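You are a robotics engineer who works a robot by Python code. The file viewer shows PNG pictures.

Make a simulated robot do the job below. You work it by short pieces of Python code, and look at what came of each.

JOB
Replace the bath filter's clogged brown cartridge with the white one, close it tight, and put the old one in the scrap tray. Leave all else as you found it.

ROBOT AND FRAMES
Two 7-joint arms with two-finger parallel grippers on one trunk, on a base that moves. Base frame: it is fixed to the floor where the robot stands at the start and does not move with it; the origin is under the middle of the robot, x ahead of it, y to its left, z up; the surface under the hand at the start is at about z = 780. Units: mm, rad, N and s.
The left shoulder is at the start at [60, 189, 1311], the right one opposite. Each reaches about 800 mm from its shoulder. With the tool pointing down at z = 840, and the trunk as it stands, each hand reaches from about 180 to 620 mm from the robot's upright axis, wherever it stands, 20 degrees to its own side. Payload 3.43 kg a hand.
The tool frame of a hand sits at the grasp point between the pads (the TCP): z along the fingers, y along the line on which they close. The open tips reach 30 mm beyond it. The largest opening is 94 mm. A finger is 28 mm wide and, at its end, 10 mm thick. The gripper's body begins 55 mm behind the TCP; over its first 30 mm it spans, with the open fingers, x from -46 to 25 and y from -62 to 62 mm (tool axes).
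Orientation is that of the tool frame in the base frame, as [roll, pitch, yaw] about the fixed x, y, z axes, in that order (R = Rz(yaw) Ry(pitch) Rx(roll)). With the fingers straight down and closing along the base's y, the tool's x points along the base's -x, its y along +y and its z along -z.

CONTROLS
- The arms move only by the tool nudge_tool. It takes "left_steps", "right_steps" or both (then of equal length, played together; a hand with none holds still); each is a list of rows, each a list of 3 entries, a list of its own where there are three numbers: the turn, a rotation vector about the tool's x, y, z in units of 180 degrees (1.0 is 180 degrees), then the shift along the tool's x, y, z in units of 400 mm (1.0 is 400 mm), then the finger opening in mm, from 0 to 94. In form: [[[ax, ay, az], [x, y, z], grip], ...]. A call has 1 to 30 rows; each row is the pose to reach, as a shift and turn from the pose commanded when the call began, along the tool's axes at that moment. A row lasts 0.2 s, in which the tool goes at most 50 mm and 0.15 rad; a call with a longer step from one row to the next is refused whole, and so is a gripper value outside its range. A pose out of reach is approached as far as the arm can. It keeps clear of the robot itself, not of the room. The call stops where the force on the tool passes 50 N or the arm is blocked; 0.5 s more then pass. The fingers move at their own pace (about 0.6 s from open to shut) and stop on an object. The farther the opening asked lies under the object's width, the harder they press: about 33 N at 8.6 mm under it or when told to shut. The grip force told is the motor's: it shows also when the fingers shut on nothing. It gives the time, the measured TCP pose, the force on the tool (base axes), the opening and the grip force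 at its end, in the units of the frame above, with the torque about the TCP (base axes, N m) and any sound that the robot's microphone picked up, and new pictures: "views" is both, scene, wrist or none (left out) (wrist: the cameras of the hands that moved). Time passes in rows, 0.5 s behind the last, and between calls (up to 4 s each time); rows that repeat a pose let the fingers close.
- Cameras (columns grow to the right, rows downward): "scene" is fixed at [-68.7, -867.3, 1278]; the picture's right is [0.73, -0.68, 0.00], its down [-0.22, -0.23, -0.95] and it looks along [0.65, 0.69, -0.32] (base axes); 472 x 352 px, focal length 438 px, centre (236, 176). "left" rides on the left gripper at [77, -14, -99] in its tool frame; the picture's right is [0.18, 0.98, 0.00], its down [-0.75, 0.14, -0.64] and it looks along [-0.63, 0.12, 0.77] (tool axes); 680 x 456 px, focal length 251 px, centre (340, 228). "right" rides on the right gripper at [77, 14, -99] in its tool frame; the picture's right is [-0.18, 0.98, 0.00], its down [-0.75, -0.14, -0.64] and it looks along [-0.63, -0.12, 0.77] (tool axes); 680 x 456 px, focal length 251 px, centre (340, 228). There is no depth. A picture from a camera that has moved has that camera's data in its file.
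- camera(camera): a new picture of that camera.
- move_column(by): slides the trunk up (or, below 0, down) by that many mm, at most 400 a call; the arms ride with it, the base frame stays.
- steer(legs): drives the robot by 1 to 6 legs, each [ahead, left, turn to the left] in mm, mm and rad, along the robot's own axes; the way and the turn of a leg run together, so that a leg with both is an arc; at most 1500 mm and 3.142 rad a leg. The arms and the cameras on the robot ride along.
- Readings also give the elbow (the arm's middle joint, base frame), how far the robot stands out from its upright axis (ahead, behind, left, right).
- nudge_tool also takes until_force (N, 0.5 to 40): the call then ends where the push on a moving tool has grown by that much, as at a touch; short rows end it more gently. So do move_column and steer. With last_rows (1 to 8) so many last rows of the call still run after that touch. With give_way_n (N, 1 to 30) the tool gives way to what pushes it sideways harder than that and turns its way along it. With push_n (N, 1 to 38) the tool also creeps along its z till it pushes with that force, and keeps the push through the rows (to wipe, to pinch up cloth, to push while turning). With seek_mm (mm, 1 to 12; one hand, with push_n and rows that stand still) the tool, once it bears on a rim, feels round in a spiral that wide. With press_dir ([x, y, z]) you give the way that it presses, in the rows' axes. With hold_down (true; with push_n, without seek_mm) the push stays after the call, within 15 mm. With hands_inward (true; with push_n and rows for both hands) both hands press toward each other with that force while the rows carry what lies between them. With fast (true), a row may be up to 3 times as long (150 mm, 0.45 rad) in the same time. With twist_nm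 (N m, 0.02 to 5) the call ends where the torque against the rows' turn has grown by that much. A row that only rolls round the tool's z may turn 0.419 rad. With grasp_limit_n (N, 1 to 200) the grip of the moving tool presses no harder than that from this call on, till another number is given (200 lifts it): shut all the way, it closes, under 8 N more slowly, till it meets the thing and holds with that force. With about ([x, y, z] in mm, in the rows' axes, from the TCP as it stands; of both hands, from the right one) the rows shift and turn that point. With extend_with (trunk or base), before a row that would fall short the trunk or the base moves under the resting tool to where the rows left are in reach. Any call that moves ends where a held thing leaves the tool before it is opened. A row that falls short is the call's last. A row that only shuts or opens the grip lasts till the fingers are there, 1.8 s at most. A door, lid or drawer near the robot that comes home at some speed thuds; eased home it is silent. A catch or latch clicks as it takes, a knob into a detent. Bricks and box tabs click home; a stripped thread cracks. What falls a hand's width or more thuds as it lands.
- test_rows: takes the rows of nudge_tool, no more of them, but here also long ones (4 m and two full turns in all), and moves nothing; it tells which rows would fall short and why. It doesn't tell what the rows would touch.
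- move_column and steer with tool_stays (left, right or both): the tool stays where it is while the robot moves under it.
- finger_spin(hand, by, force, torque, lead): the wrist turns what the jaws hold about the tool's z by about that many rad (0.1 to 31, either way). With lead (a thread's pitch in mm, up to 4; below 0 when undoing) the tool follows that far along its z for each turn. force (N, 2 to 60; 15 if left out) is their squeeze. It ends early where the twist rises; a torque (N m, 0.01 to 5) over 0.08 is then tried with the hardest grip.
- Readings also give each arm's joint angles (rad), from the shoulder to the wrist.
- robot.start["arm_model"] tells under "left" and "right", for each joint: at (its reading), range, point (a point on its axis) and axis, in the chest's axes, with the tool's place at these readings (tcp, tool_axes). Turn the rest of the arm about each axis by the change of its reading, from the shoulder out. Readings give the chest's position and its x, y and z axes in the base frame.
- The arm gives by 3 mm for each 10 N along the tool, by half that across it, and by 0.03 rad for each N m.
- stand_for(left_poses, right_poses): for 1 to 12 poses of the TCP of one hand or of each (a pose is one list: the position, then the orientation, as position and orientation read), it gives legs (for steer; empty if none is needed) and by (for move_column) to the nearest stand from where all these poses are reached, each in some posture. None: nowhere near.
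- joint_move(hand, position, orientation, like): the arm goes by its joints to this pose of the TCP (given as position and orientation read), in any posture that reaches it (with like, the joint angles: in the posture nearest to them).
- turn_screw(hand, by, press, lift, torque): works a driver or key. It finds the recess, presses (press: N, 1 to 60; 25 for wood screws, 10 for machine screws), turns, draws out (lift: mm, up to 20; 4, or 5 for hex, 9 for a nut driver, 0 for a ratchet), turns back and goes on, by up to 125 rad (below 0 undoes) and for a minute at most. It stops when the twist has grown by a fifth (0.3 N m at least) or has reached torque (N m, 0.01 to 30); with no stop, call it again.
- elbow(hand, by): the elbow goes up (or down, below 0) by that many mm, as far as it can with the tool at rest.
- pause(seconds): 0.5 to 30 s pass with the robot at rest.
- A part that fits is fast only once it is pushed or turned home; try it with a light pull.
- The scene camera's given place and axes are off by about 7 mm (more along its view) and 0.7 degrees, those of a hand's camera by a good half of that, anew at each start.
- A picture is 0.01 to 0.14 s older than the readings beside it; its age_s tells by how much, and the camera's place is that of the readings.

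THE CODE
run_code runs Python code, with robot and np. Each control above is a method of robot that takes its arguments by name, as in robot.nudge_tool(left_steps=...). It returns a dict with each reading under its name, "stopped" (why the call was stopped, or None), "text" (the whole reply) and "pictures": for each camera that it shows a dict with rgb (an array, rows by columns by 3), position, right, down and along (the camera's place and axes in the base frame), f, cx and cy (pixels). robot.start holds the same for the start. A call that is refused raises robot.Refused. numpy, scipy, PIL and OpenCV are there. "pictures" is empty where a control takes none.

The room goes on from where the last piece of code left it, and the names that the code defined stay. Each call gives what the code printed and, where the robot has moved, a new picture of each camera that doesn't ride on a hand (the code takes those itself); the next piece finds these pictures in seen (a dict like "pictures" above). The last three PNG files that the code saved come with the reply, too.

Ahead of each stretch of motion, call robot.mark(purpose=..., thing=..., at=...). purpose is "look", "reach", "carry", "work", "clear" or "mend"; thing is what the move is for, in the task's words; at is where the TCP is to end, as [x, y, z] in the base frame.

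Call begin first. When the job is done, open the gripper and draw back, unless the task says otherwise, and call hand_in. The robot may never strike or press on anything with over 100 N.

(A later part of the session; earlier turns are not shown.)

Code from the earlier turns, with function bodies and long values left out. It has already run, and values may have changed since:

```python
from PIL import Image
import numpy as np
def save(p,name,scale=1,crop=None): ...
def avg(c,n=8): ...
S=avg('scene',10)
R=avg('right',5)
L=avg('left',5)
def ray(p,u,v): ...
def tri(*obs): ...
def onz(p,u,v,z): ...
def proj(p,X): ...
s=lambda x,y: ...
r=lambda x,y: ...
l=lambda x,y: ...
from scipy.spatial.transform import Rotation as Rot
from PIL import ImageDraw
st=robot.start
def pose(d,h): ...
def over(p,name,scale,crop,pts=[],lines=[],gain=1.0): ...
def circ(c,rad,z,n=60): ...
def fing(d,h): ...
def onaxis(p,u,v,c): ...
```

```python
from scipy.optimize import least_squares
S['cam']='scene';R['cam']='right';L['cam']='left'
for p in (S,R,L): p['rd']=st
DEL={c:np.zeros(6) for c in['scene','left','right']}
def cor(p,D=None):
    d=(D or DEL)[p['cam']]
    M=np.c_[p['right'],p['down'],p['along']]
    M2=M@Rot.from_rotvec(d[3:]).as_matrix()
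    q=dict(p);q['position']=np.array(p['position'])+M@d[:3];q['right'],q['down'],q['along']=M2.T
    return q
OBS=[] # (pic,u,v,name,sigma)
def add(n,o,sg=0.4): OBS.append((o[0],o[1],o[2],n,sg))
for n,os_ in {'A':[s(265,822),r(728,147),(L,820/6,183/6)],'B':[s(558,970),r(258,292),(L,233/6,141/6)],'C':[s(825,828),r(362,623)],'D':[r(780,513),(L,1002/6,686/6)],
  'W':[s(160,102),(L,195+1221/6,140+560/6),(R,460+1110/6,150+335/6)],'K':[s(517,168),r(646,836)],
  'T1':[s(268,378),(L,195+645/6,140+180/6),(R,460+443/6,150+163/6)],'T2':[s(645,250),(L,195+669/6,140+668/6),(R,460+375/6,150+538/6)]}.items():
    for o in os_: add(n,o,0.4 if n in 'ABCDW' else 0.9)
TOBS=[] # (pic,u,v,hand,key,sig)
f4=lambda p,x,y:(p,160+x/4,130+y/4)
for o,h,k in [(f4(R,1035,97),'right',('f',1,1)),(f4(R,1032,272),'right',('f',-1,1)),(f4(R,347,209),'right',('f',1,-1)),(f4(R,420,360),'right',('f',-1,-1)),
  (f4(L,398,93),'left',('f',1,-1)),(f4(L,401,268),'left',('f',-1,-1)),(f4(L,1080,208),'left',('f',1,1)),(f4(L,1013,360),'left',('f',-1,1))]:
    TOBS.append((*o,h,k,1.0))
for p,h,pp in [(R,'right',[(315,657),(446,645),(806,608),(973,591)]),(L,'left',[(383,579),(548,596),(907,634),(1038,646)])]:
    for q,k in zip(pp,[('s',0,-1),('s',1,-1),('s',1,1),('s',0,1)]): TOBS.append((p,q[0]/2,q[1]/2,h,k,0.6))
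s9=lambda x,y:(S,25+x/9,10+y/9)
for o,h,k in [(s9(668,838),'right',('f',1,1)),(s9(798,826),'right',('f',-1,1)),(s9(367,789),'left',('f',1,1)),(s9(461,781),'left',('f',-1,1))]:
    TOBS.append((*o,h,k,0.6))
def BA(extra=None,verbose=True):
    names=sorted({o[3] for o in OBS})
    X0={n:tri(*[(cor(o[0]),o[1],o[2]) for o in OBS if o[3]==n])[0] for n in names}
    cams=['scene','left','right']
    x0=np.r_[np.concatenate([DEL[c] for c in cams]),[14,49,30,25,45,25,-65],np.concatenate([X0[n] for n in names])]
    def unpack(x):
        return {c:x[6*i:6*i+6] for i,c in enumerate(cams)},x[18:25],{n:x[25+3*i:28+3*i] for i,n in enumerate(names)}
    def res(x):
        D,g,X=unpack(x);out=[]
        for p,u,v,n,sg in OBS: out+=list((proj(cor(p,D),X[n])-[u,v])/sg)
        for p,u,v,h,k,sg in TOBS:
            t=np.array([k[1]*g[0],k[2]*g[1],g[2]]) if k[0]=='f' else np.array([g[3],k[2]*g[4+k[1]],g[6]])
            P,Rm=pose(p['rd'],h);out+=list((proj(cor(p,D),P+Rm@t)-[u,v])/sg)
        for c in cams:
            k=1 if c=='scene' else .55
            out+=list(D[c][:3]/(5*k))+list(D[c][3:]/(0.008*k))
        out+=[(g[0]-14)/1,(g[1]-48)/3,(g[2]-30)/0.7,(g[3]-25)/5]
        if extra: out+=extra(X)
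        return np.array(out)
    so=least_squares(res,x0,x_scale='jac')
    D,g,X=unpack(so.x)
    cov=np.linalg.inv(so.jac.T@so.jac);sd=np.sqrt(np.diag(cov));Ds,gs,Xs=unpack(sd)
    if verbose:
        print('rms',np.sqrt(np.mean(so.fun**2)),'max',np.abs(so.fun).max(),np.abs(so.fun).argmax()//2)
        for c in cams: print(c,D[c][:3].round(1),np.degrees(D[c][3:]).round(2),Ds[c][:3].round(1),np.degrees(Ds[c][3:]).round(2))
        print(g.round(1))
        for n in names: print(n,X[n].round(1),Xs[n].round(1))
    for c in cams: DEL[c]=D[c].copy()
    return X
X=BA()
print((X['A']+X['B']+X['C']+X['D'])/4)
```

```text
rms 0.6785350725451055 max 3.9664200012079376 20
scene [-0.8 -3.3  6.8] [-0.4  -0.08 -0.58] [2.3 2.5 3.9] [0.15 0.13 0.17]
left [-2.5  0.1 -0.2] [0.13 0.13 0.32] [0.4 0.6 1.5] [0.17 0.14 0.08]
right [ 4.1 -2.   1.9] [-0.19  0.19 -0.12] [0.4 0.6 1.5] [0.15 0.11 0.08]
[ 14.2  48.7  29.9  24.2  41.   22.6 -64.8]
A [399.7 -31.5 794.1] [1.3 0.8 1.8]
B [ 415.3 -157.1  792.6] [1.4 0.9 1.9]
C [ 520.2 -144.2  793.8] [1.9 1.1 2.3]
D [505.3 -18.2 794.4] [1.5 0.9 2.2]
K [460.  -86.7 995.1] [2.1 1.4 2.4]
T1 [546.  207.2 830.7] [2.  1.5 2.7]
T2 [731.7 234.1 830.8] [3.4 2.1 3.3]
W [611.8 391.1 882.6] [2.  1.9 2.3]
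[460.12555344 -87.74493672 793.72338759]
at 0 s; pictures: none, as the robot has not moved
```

```python
AX=np.array([460,-87.5])
Sc,Rc,Lc=cor(S),cor(R),cor(L)
sc=lambda x,y:(Sc,105+x/8,140+y/8)
for n,x,y in [('knobtop',517,168),('knobbot',517,212),('necktop',518,240),('lid',520,312),('cart top',528,410),('rim',540,700),('plate',545,828)]:
    print(n,onaxis(*sc(x,y),AX).round(1))
print('white bottom',onaxis(*sc(178,338),X['W'][:2]))
ln=[circ(AX,23,995),circ(AX,23,983),circ(AX,19,975),circ(AX,48,954),circ(AX,29,923),circ(AX,56,834),circ(AX,49,834),circ(X['W'],29,883),circ(X['W'],29,780)]
over(Sc,'s.png',8,(105,140,235,275),lines=ln,gain=1.5)
over(Rc,'r.png',7,(300,95,460,240),lines=ln,gain=1.5)
over(Lc,'l.png',3,(0,0,450,270),lines=ln+[circ(AX,29,818)],gain=1.2)
print('tray',onz(*sc(932,335),831),onz(Lc,195+90/6,140+155/6,831))
def cur(): return robot.camera(camera='scene')
print(cur().keys())
dn=[np.pi,0,np.pi]
print(robot.stand_for(right_poses=[[460,-87,1200]+dn,[460,-87,940]+dn,[400,-250,800]+dn],left_poses=[[460,-87,1100]+dn,[612,391,870]+dn,[640,150,870]+dn])['text'])
```

```text
knobtop [459.8 -87.4 995.5]
knobbot [459.4 -87.1 982.8]
necktop [459.4 -87.1 974.7]
lid [459.1 -86.9 953.5]
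cart top [460.  -87.5 924.2]
rim [460.  -87.5 834. ]
plate [459.9 -87.4 792.5]
white bottom [611.4195025  391.28776582 780.78549658]
tray [757.56724433  79.98545681 831.        ] [564.86840505  53.70014621 831.        ]
dict_keys(['stopped', 'text', 'taken', 'pictures'])
legs: [[225.0, 150.0, 0.0]]
by: 0.0
at 0 s; pictures: scene, s.png, r.png, l.png
```

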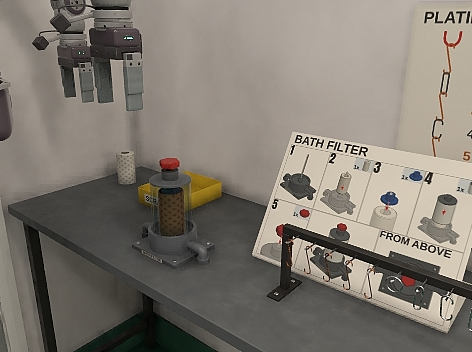

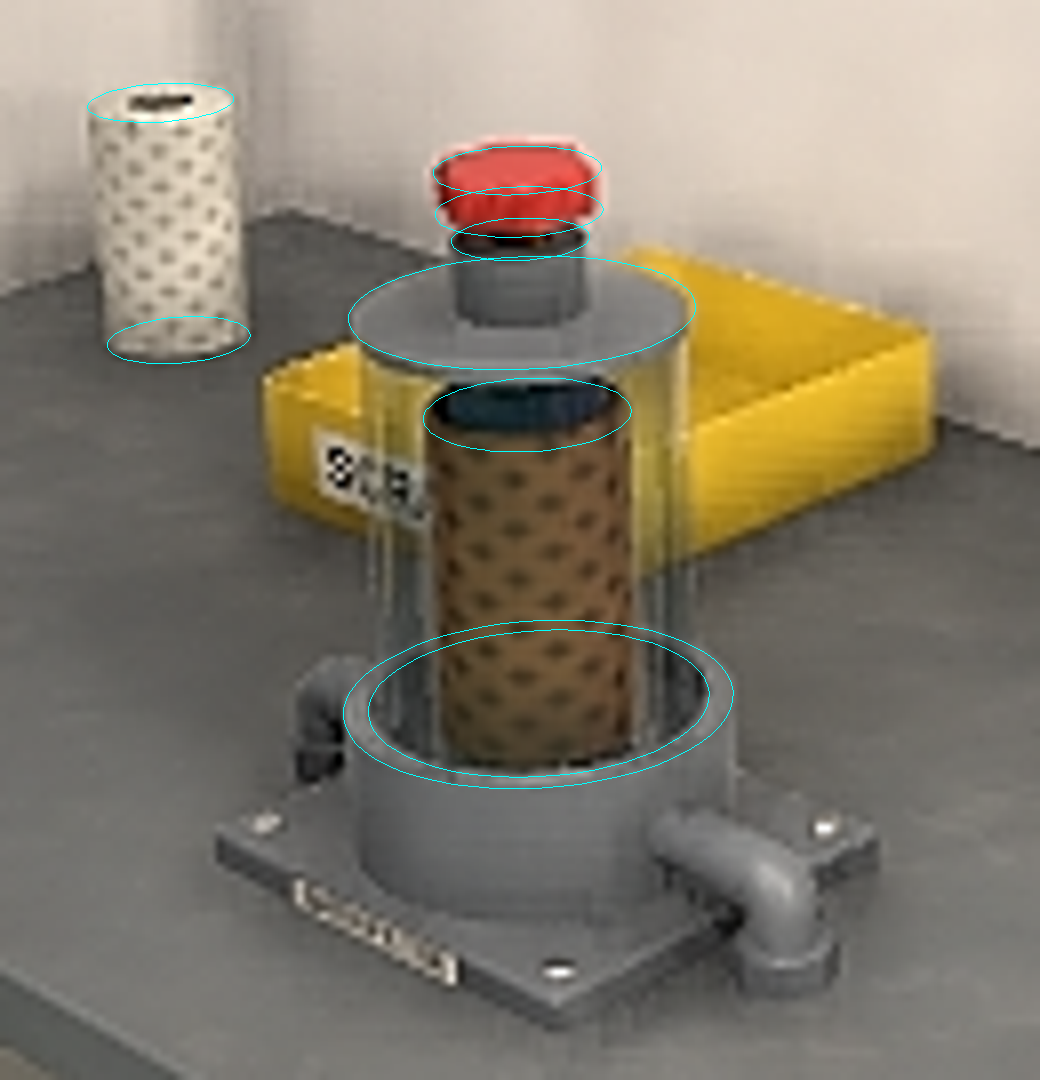

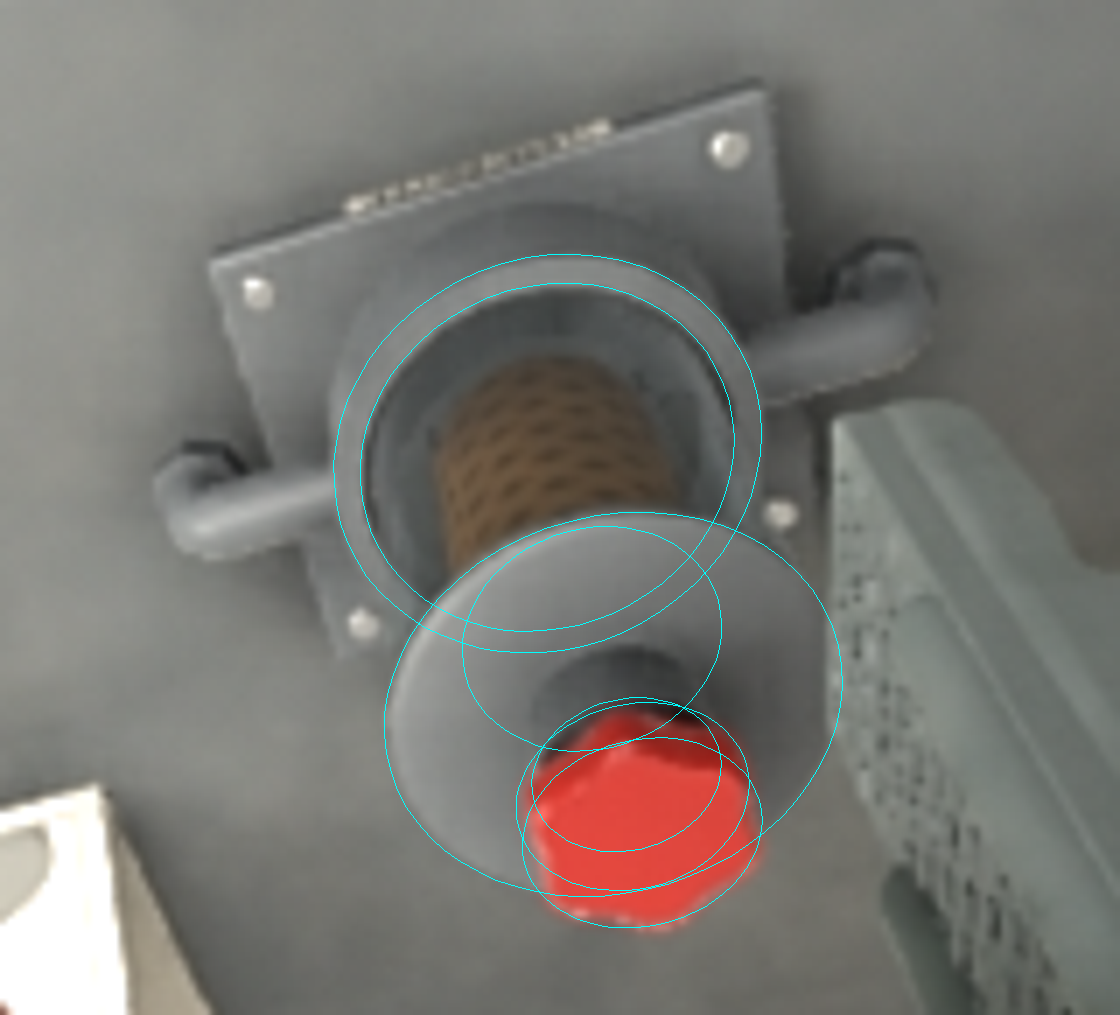

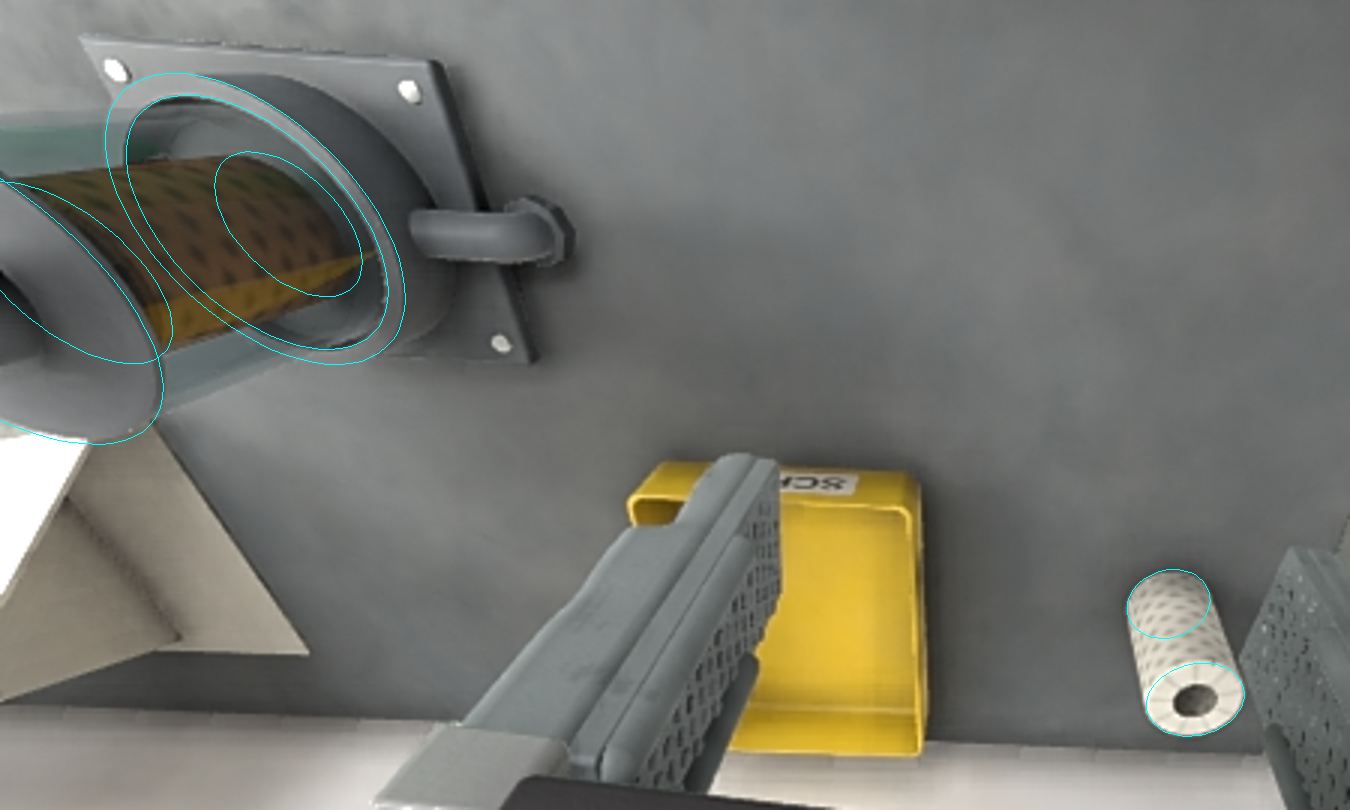

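```python
from scipy.spatial.transform import Slerp
from scipy.ndimage import gaussian_filter1d
RD=np.diag([-1.,1,-1])
def Rz(a): return Rot.from_euler('z',a).as_matrix()
def tilt(az,th): return Rz(az)@Rot.from_euler('y',-th).as_matrix()@RD
CMD={h:[pose(st,h)[0],RD.copy(),94.] for h in('left','right')}
LAST=[st]
def show(d,hs=('left','right')):
    print('t',d['time'],'stopped:',d['stopped'], 'chest',d.get('chest position'),{k:v for k,v in d.items() if 'sound' in k or 'heard' in k})
    for h in hs:
        print(' ',h,d[h+'_position'],d[h+'_orientation'],'F',d[h+'_ft_force'],'M',d[h+'_moment'],'open',d[h+'_opening'],d[h+'_grasp_force'],'q',d[h+'_joint angles'])
        p,Rm=pose(d,h);print('    meas-cmd',(p-CMD[h][0]).round(1),Rot.from_matrix(Rm@CMD[h][1].T).as_rotvec().round(4))
def plan(h,wps,step=42,astep=0.13,blend=25,n=None):
    # wps: list of (pos,R or None,grip or None); returns smooth list of (p,R,g)
    K=[tuple(CMD[h])]
    for w in wps:
        w=list(w)+[None]*(3-len(w))
        K.append((np.array(w[0],float),K[-1][1] if w[1] is None else w[1],K[-1][2] if w[2] is None else w[2]))
    seg=[max(np.linalg.norm(b[0]-a[0]),Rot.from_matrix(a[1].T@b[1]).magnitude()/astep*step,1e-3) for a,b in zip(K,K[1:])]
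    T=np.r_[0,np.cumsum(seg)];tt=np.linspace(0,T[-1],1001)
    rv=(Rot.from_matrix(K[0][1]).inv()*Slerp(T,Rot.from_matrix([k[1] for k in K]))(np.clip(tt,0,T[-1]))).as_rotvec()
    Y=np.c_[np.array([np.interp(tt,T,[k[0][i] for k in K]) for i in range(3)]).T,rv]
    if len(K)>2 and blend:
        E=np.r_[2*Y[0]-Y[:0:-1],Y,2*Y[-1]-Y[-2::-1]]
        Y=gaussian_filter1d(E,blend/2/T[-1]*1000,axis=0)[1000:2001]
    G=np.interp(tt,T,[k[2] for k in K])
    if n is None: n=int(np.ceil(T[-1]/step+0.99))
    w=np.ones(n)
    if n>=3: w[0]=w[-1]=0.5
    idx=np.round(np.cumsum(w)/w.sum()*1000).astype(int)
    return [(Y[i,:3],K[0][1]@Rot.from_rotvec(Y[i,3:]).as_matrix(),G[i]) for i in idx]
def rows(h,path):
    p0,R0,_=CMD[h]
    return [[(Rot.from_matrix(R0.T@Rm).as_rotvec()/np.pi).tolist(),(R0.T@(p-p0)/400).tolist(),float(g)] for p,Rm,g in path]
def run(paths,quiet=False,**kw):
    d=robot.nudge_tool(**{h+'_steps':rows(h,p) for h,p in paths.items()},**kw)
    for h,p in paths.items(): CMD[h]=[np.array(p[-1][0]),p[-1][1],p[-1][2]]
    LAST[0]=d
    if not quiet: show(d,list(paths))
    if d['stopped']:
        for h in paths: CMD[h][0]=pose(d,h)[0]
    return d
def go(h,wps,step=42,blend=25,**kw): return run({h:plan(h,wps,step=step,blend=blend)},**kw)
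def grip(h,g,**kw): return run({h:[(CMD[h][0],CMD[h][1],g)]},**kw)
def pic(c,n=4):
    p=avg(c,n);p['cam']=c;p['rd']=LAST[0];return p
def test(h,poses): 
    print(robot.test_rows(**{h+'_steps':rows(h,[(np.array(p,float),Rm,60) for p,Rm in poses])})['text'])
test('right',[([460,-87.5,1010],RD),([400,60,812],RD),([460,-87.5,1180],RD),([430,-285,1180],RD),([430,-285,945],RD)])
th=np.radians(55)
test('left',[([460,-87.5,900],tilt(-0.6,th)),([460,-87.5,1090],tilt(-0.6,th)),([650,145,865],tilt(-0.07,th)),([612,391,860],tilt(0.35,th))])
robot.mark(purpose='reach',thing='red knob of the bath filter',at=[460,-87.5,1010])
d=go('right',[([440,-94,1100],RD,70),([460,-87.5,1050],RD,64)],blend=40)
R1=pic('right');S1=pic('scene')
ln=[circ(AX,22,995),circ(AX,19,975),circ(AX,47,954),circ(AX,56,834),circ(AX,48,834)]
over(cor(R1),'r.png',4,(200,20,480,280),lines=ln,pts=[X[k] for k in 'ABCD'],gain=1.4)
```

```text
every row is in reach
left hand would fall short: row 1, 2, 3, 4 (row 1: joint 3, 5 at its end (1 is at the shoulder); short by 134.0 mm and 0.367 rad; another posture of the arm reaches the last pose; with extend_with the robot looks for a place from which the rows are in reach)
t 2.5 stopped: None chest [2.4, 0.2, 1310.1] {}
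  right [460.3, -89.3, 1051.1] [-3.138, -0.002, -3.14] F [-0.2, 0.0, 0.9] M [-0.01, -0.02, 0.0] open 63.0 0.1 q [-0.244, 0.71, 0.323, 1.641, -0.007, 0.471, 0.25]
    meas-cmd [ 0.3 -1.8  1.1] [-0.0036  0.002   0.0016]
at 2 s; pictures: scene, r.png
```

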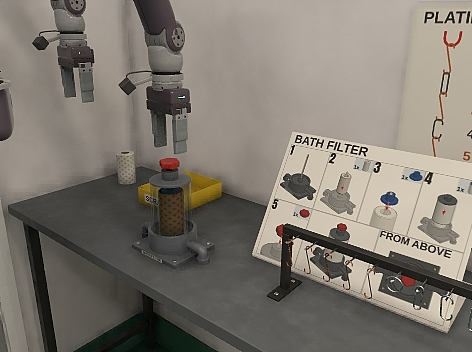

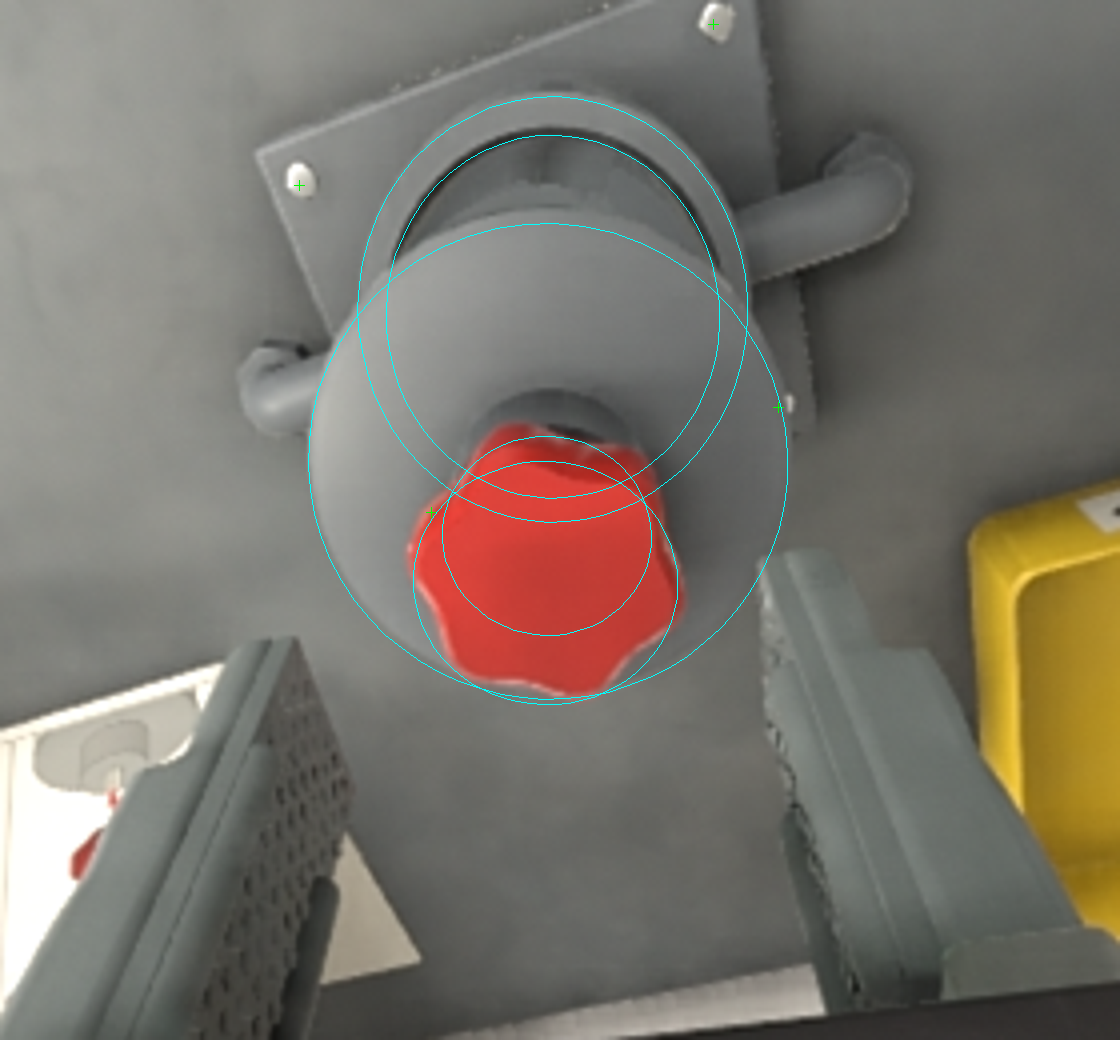

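```python
r1=lambda x,y:(R1,200+x/4,20+y/4)
add('A',r1(717,21));add('B',r1(301,180));add('K',r1(546,583),0.5)
def ex(X):
    c=(X['A']+X['B']+X['C']+X['D'])/4
    return list((X['K'][:2]-c[:2])/0.4)+[(X[k][2]-c[2])/0.2 for k in 'ABCD']+list((X['A']+X['C']-X['B']-X['D'])/0.3)
X=BA(ex)
c1=cor(R1)
for q in [(412,565),(470,680),(590,693),(684,603),(628,478),(497,460)]:
    v=onz(c1,200+q[0]/4,20+q[1]/4,X['K'][2])-X['K'];print(np.hypot(*v[:2]).round(1),np.degrees(np.arctan2(v[1],v[0])).round(1))
AX=X['K'][:2].copy();zk=X['K'][2]
ln=[circ(AX,22.5,zk),circ(AX,19,zk-20),circ(AX,47,zk-41),circ(AX,56,833),circ(AX,48,833)]
over(c1,'r.png',4,(200,20,480,280),lines=ln,pts=[X[k] for k in 'ABCD'],gain=1.4)
over(cor(S1),'s.png',10,(135,100,205,200),lines=ln+fing(LAST[0],'right'),gain=1.4)
print(d['text'])
print(R1['position'],R1['along'])
```

```text
rms 0.6944215127431702 max 4.026313462442961 20
scene [-1.1 -4.2  9.8] [-0.47 -0.15 -0.44] [2.2 2.4 3.4] [0.14 0.12 0.13]
left [-2.3  0.5  0.5] [0.33 0.07 0.36] [0.3 0.6 1.3] [0.12 0.11 0.08]
right [ 3.9 -1.6  2.7] [-0.03  0.27 -0.17] [0.3 0.5 1.3] [0.11 0.08 0.08]
[ 14.1  48.5  29.8  24.3  40.4  22.2 -64.8]
A [398.7 -31.  794.2] [0.8 0.5 1.6]
B [ 413.8 -156.   794.1] [0.9 0.6 1.6]
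C [ 519.  -143.2  794.1] [1.1 0.7 1.6]
D [503.9 -18.2 794.2] [1.  0.6 1.6]
K [458.7 -87.2 994.4] [0.9 0.4 1.6]
T1 [544.6 207.  831. ] [1.8 1.4 2.7]
T2 [729.3 233.7 830.9] [3.1 1.9 3.1]
W [609.8 389.9 883.1] [1.6 1.5 2.1]
22.3 -108.8
23.1 -47.0
22.5 9.5
23.3 71.3
21.8 134.1
21.8 -170.3
time: 2.5
left_position: [415.6, 249.6, 1123.6]
left_orientation: [3.141, -0.003, 3.141]
left_ft_force: [0.6, -1.1, 1.4]
left_moment: [-0.01, -0.02, -0.01]
left_opening: 94.2
left_grasp_force: 0.0
left_joint angles: [0.169, 0.407, 0.346, 1.878, 0.0, 0.51, -0.169]
left_elbow: [255.6, 222.0, 1550.7]
right_position: [460.3, -89.3, 1051.1]
right_orientation: [-3.138, -0.002, -3.14]
right_ft_force: [-0.2, 0.0, 0.9]
right_moment: [-0.01, -0.02, 0.0]
right_opening: 63.0
right_grasp_force: 0.1
right_joint angles: [-0.244, 0.71, 0.323, 1.641, -0.007, 0.471, 0.25]
right_elbow: [307.4, -126.1, 1483.1]
right joints allow a turn about the tool's z of: [2.618, -3.142]
trunk travel left (down, up): [-883.0, 107.0]
robot x, y, heading: [-1.4, 1.2, -0.0]
stands out: [510.0, 230.0, 312.0, 268.0]
chest position: [2.4, 0.2, 1310.1]
chest axes: [[1.0, 0.0, -0.0018], [0.0, 1.0, -0.0005], [0.0018, 0.0005, 1.0]]
[ 383.7  -75.  1151.6] [ 0.6308 -0.1201 -0.7667]
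at 2 s; pictures: r.png, s.png
```

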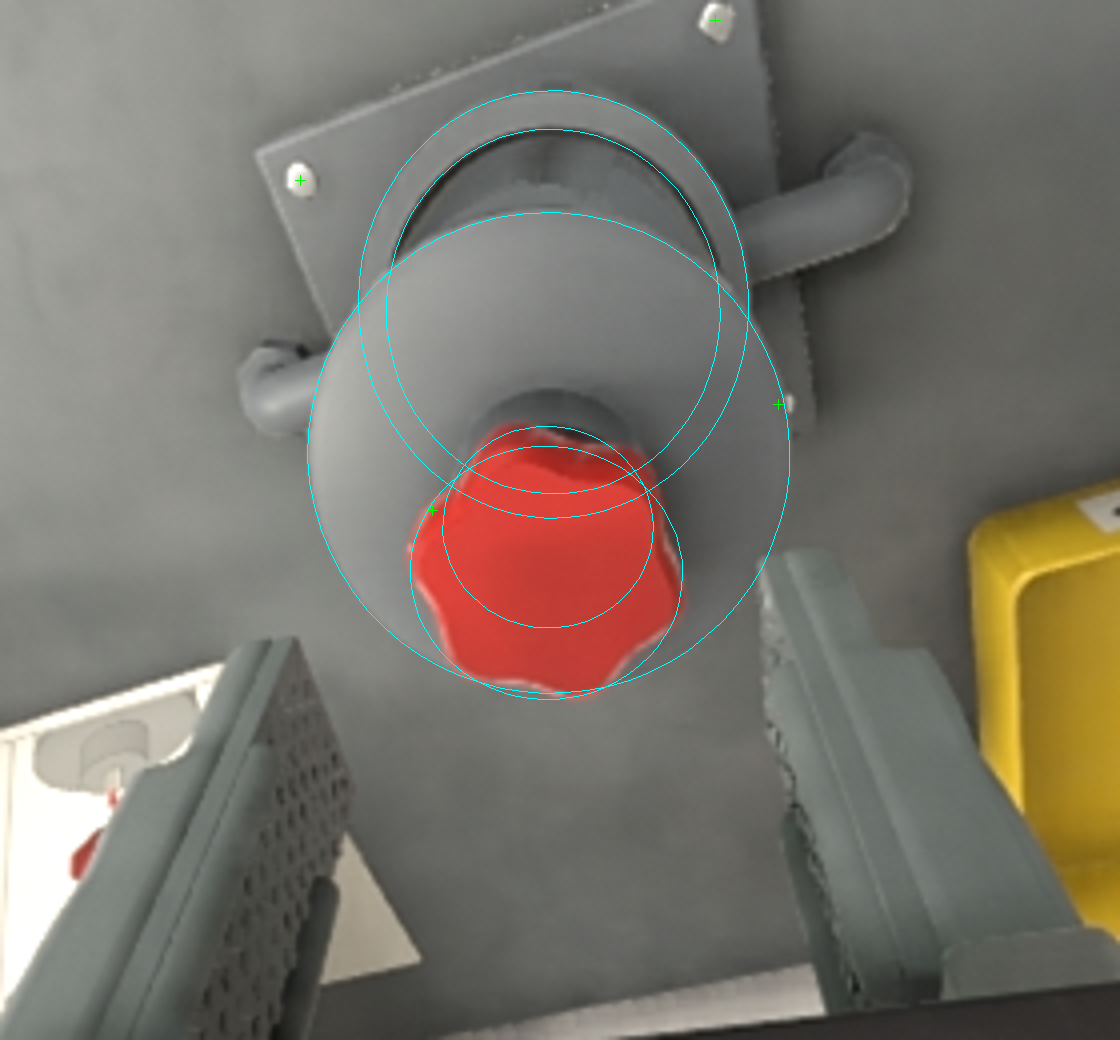

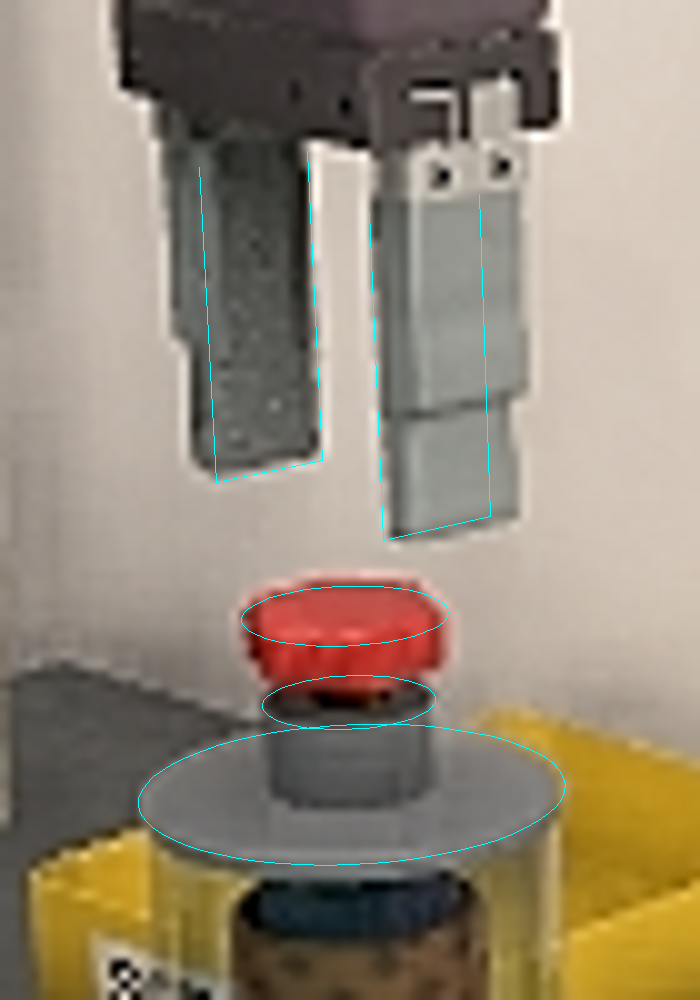

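```python
def sync(h,rot=False):
    p,Rm=pose(LAST[0],h);CMD[h][0]=p
    if rot: CMD[h][1]=Rm
sync('right')
robot.mark(purpose='reach',thing='red knob of the bath filter',at=[458.8,-87.2,1009])
pth=plan('right',[([458.8,-87.2,1009],Rz(0.2)@RD,58)],step=22)
pth.append((pth[-1][0],pth[-1][1],0))
d=run({'right':pth})
print(d['text'])
R2=pic('right');over(cor(R2),'r.png',4,(200,60,480,300),lines=ln[:1]+fing(d,'right'),gain=1.4)
```

```text
t 4.5 stopped: None chest [2.3, 0.4, 1310.1] {}
  right [457.3, -88.3, 1009.7] [-3.14, -0.004, -2.941] F [-1.4, 1.5, -0.8] M [-0.01, -0.12, -0.02] open 42.9 33.3 q [-0.248, 0.801, 0.358, 1.595, 0.002, 0.387, 0.047]
    meas-cmd [-1.5 -1.1  0.7] [-0.0024  0.0036  0.0006]
time: 4.5
left_position: [415.6, 249.7, 1123.6]
left_orientation: [-3.141, -0.003, 3.141]
left_ft_force: [0.2, -0.3, 0.6]
left_moment: [-0.02, -0.02, -0.02]
left_opening: 94.2
left_grasp_force: 0.2
left_joint angles: [0.169, 0.407, 0.346, 1.878, 0.0, 0.511, -0.169]
left_elbow: [255.6, 222.0, 1550.7]
right_position: [457.3, -88.3, 1009.7]
right_orientation: [-3.14, -0.004, -2.941]
right_ft_force: [-1.4, 1.5, -0.8]
right_moment: [-0.01, -0.12, -0.02]
right_opening: 42.9
right_grasp_force: 33.3
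right_joint angles: [-0.248, 0.801, 0.358, 1.595, 0.002, 0.387, 0.047]
right_elbow: [325.7, -123.8, 1452.8]
right joints allow a turn about the tool's z of: [2.967, -2.967]
trunk travel left (down, up): [-883.0, 107.0]
robot x, y, heading: [-1.4, 1.2, -0.0]
stands out: [506.0, 230.0, 312.0, 268.0]
chest position: [2.3, 0.4, 1310.1]
chest axes: [[1.0, 0.0, -0.0018], [0.0, 1.0, -0.0006], [0.0018, 0.0006, 1.0]]
at 5 s; pictures: scene, r.png
```

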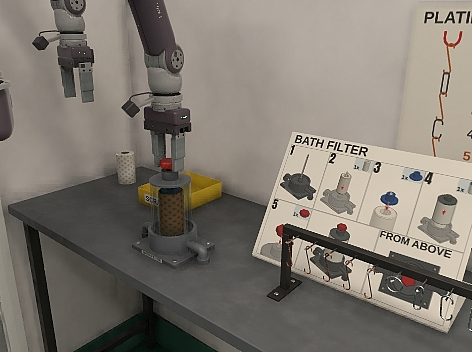

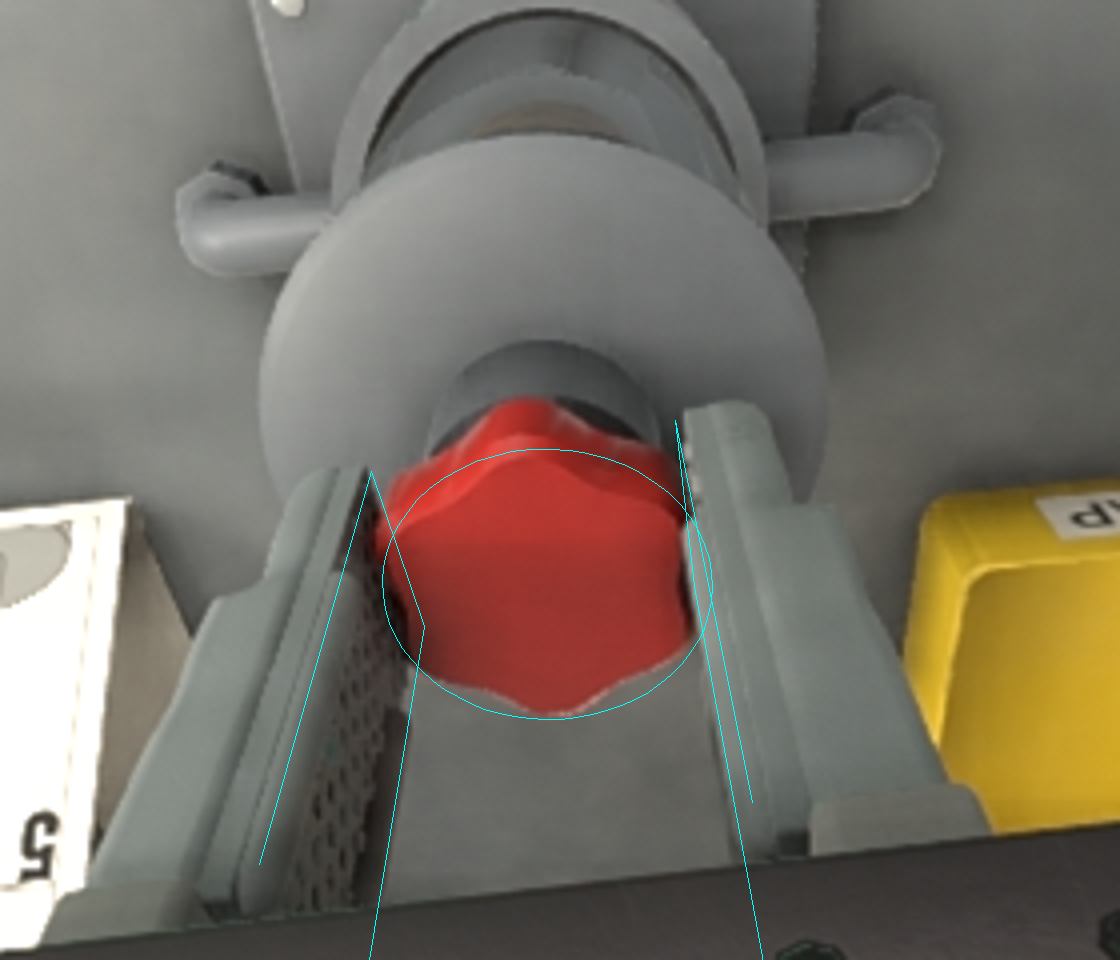

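```python
robot.mark(purpose='work',thing='red knob of the bath filter',at=[458.8,-87.2,1011])
d=robot.finger_spin(hand='right',by=-6.28,force=30,torque=1.5,lead=-1.5);LAST[0]=d
print(d['text'])
R3=pic('right');S3=pic('scene')
over(cor(R3),'r.png',4,(200,60,480,300),lines=ln[:3]+fing(d,'right'),gain=1.4)
over(cor(S3),'s.png',10,(135,100,205,200),lines=ln[:1],gain=1.4)
```

```text
time: 20.1
left_position: [415.4, 249.7, 1123.6]
left_orientation: [-3.141, -0.003, 3.141]
left_ft_force: [-0.4, 0.5, 0.3]
left_mean force: [0.41, 0.3, -0.03]
left_moment: [0.02, -0.02, 0.0]
left_opening: 94.2
left_grasp_force: 0.0
left_joint angles: [0.169, 0.407, 0.347, 1.878, 0.0, 0.51, -0.169]
left_elbow: [255.6, 222.0, 1550.7]
right_position: [457.6, -86.3, 1014.0]
right_orientation: [-3.134, -0.007, -2.941]
right_ft_force: [-0.7, -0.9, -0.4]
right_mean force: [0.07, -0.6, -1.53]
right_moment: [0.02, 0.01, 0.03]
right_opening: 64.9
right_grasp_force: 0.0
right_joint angles: [-0.255, 0.747, 0.459, 1.518, -0.021, 0.422, 0.075]
right_elbow: [317.5, -117.2, 1452.9]
trunk travel left (down, up): [-883.0, 107.0]
robot x, y, heading: [-1.4, 1.2, -0.0]
stands out: [508.0, 230.0, 312.0, 268.0]
chest position: [2.3, 0.3, 1310.2]
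chest axes: [[1.0, 0.0, -0.0017], [0.0, 1.0, -0.0006], [0.0017, 0.0006, 1.0]]
fingers rolled: -6.283
strokes: 4
at 20 s; pictures: scene, r.png, s.png
```

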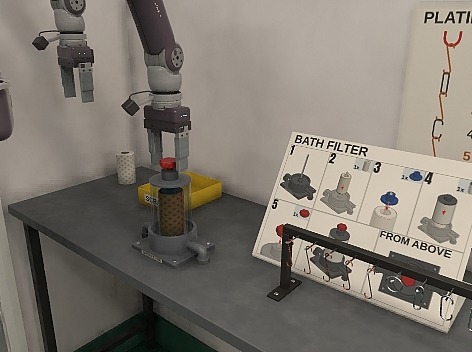

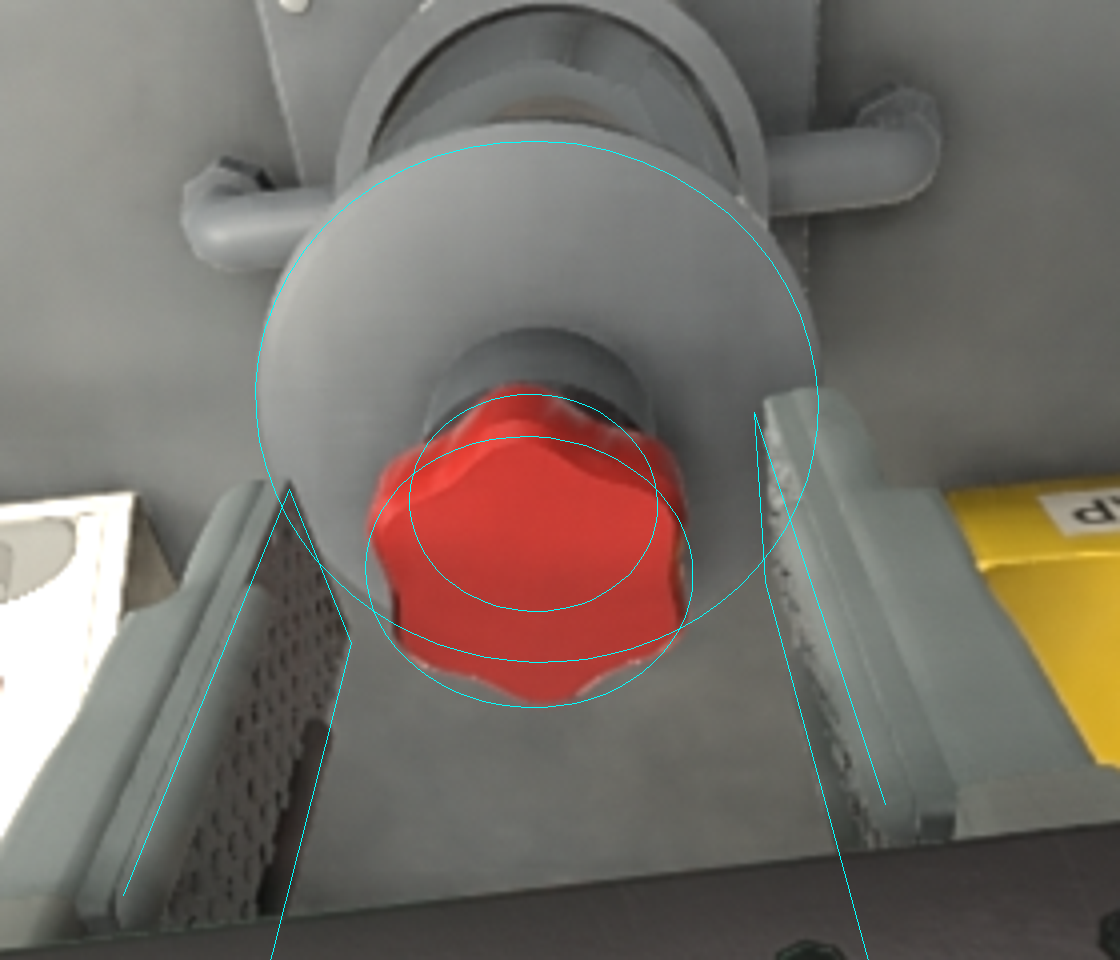

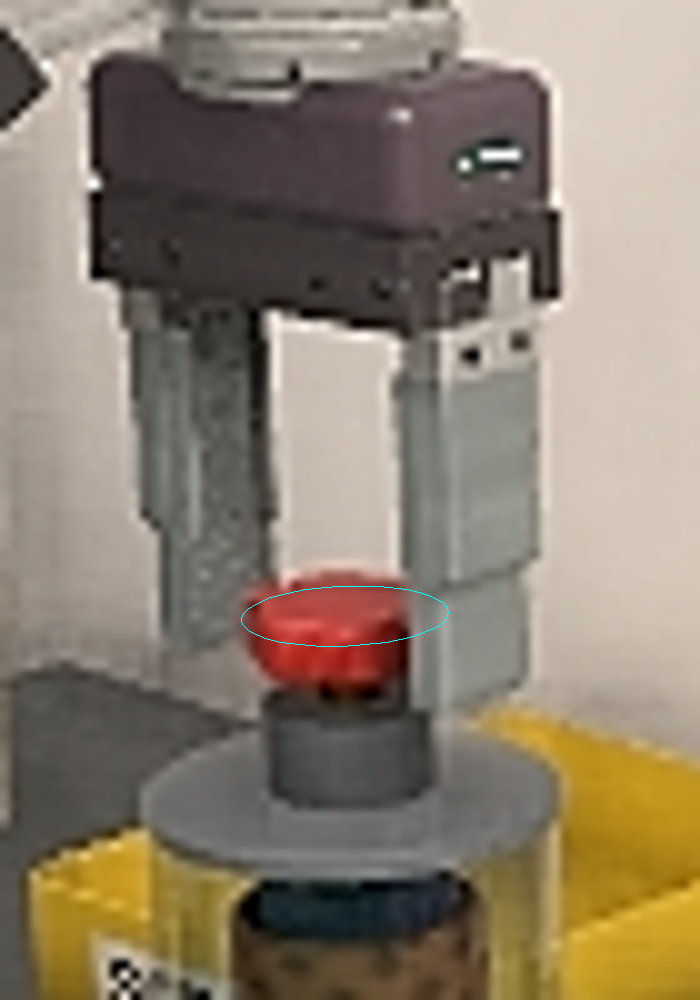

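```python
sync('right',True);CMD['right'][2]=64
robot.mark(purpose='work',thing='red knob of the bath filter',at=[458,-87.5,1016])
d=run({'right':[(np.array([457.8,-87.5,1009.5]),Rz(0.2)@RD,0)]})
d=robot.finger_spin(hand='right',by=-18.85,force=20,lead=-1.25);LAST[0]=d
print(d['text'][d['text'].find('right_position'):],d['stopped'])
R3=pic('right');S3=pic('scene')
over(cor(R3),'r.png',4,(200,60,480,300),lines=ln[:3]+fing(d,'right'),gain=1.4)
over(cor(S3),'s.png',10,(135,100,205,200),lines=ln[:1],gain=1.4)
```

```text
t 21.0 stopped: None chest [2.4, 1.6, 1310.8] {}
  right [458.2, -87.8, 1008.6] [-3.139, 0.003, -2.942] F [-0.7, 3.2, 5.1] M [0.02, 0.03, 0.01] open 42.9 32.8 q [-0.248, 0.75, 0.466, 1.52, -0.007, 0.4, 0.056]
    meas-cmd [ 0.4 -0.3 -0.9] [-0.0019 -0.0035 -0.0004]
right_position: [458.8, -88.1, 1012.8]
right_orientation: [-3.14, 0.011, -2.934]
right_ft_force: [-0.5, 0.0, 0.0]
right_mean force: [-0.67, 0.17, -1.19]
right_moment: [0.0, -0.02, 0.01]
right_opening: 66.0
right_grasp_force: 0.1
right_joint angles: [-0.248, 0.682, 0.572, 1.456, -0.005, 0.419, 0.045]
right_elbow: [311.1, -123.4, 1449.8]
trunk travel left (down, up): [-883.0, 107.0]
robot x, y, heading: [-1.4, 1.2, -0.0]
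stands out: [506.0, 230.0, 312.0, 268.0]
chest position: [2.4, 0.2, 1311.1]
chest axes: [[1.0, 0.0, -0.0019], [0.0, 1.0, -0.0005], [0.0019, 0.0005, 1.0]]
fingers rolled: -18.85
strokes: 8 None
at 66 s; pictures: scene, r.png, s.png
```

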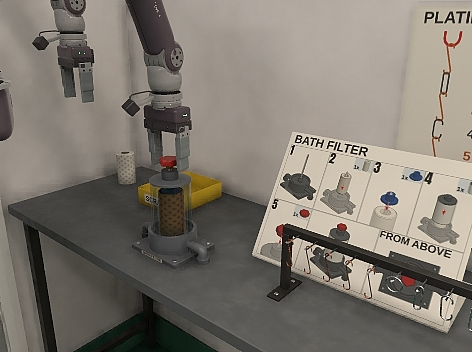

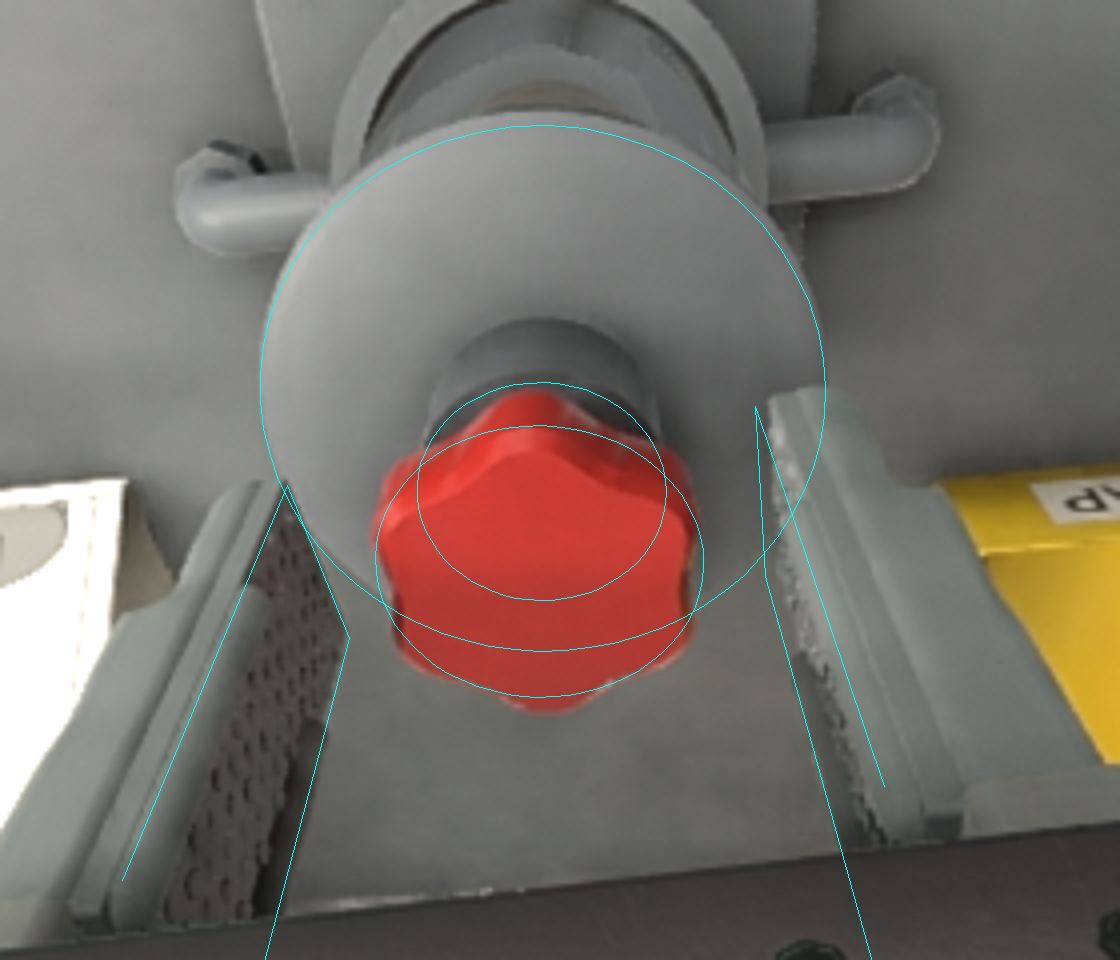

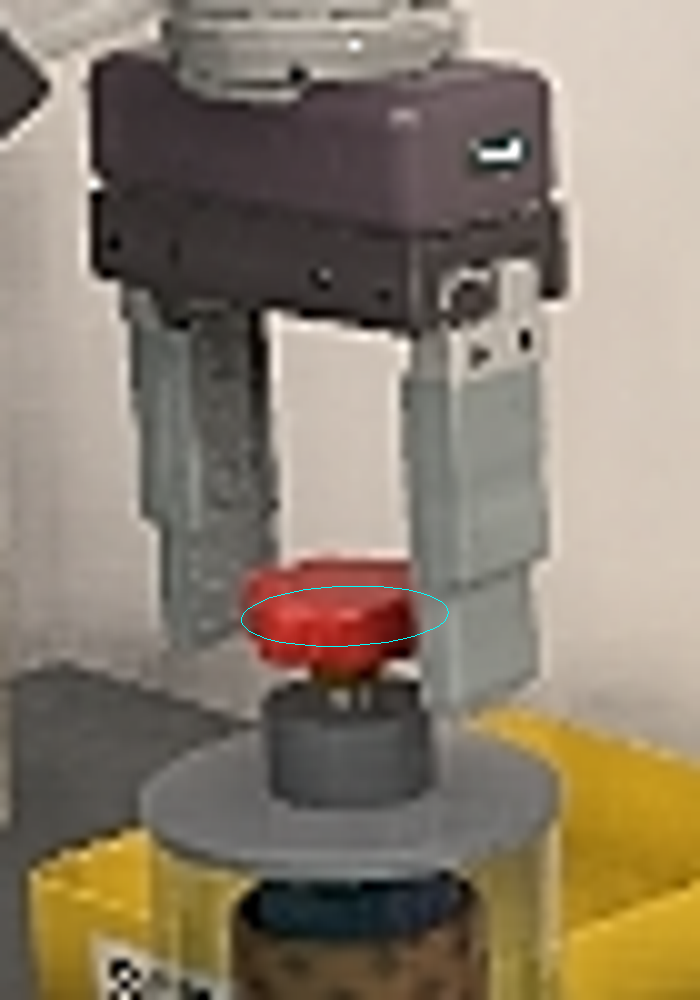

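```python
robot.mark(purpose='work',thing='red knob of the bath filter',at=[458,-87.5,1018])
d=robot.finger_spin(hand='right',by=-31,force=20,lead=-1.25);LAST[0]=d
print(d['text'][d['text'].find('right_position'):],d['stopped'])
R3=pic('right');S3=pic('scene')
over(cor(R3),'r.png',4,(200,60,480,300),lines=ln[:3]+fing(d,'right'),gain=1.4)
over(cor(S3),'s.png',10,(135,100,205,200),lines=ln[:1],gain=1.4)
```

```text
right_position: [457.3, -87.6, 1019.1]
right_orientation: [-3.137, -0.007, -0.312]
right_ft_force: [-0.4, 0.0, 0.1]
right_moment: [0.01, -0.02, 0.0]
right_opening: 43.2
right_grasp_force: 16.9
right_joint angles: [-0.248, 0.665, 0.572, 1.468, 0.002, 0.426, -2.583]
right_elbow: [309.4, -125.6, 1457.4]
trunk travel left (down, up): [-883.0, 107.0]
robot x, y, heading: [-1.4, 1.2, -0.0]
stands out: [552.0, 230.0, 312.0, 268.0]
chest position: [2.5, 0.3, 1311.0]
chest axes: [[1.0, 0.0, -0.0019], [0.0, 1.0, -0.0005], [0.0019, 0.0005, 1.0]]
fingers rolled: -2.618
strokes: 2
stopped: it has come off its thread and is still held it has come off its thread and is still held
at 73 s; pictures: scene, r.png, s.png
```

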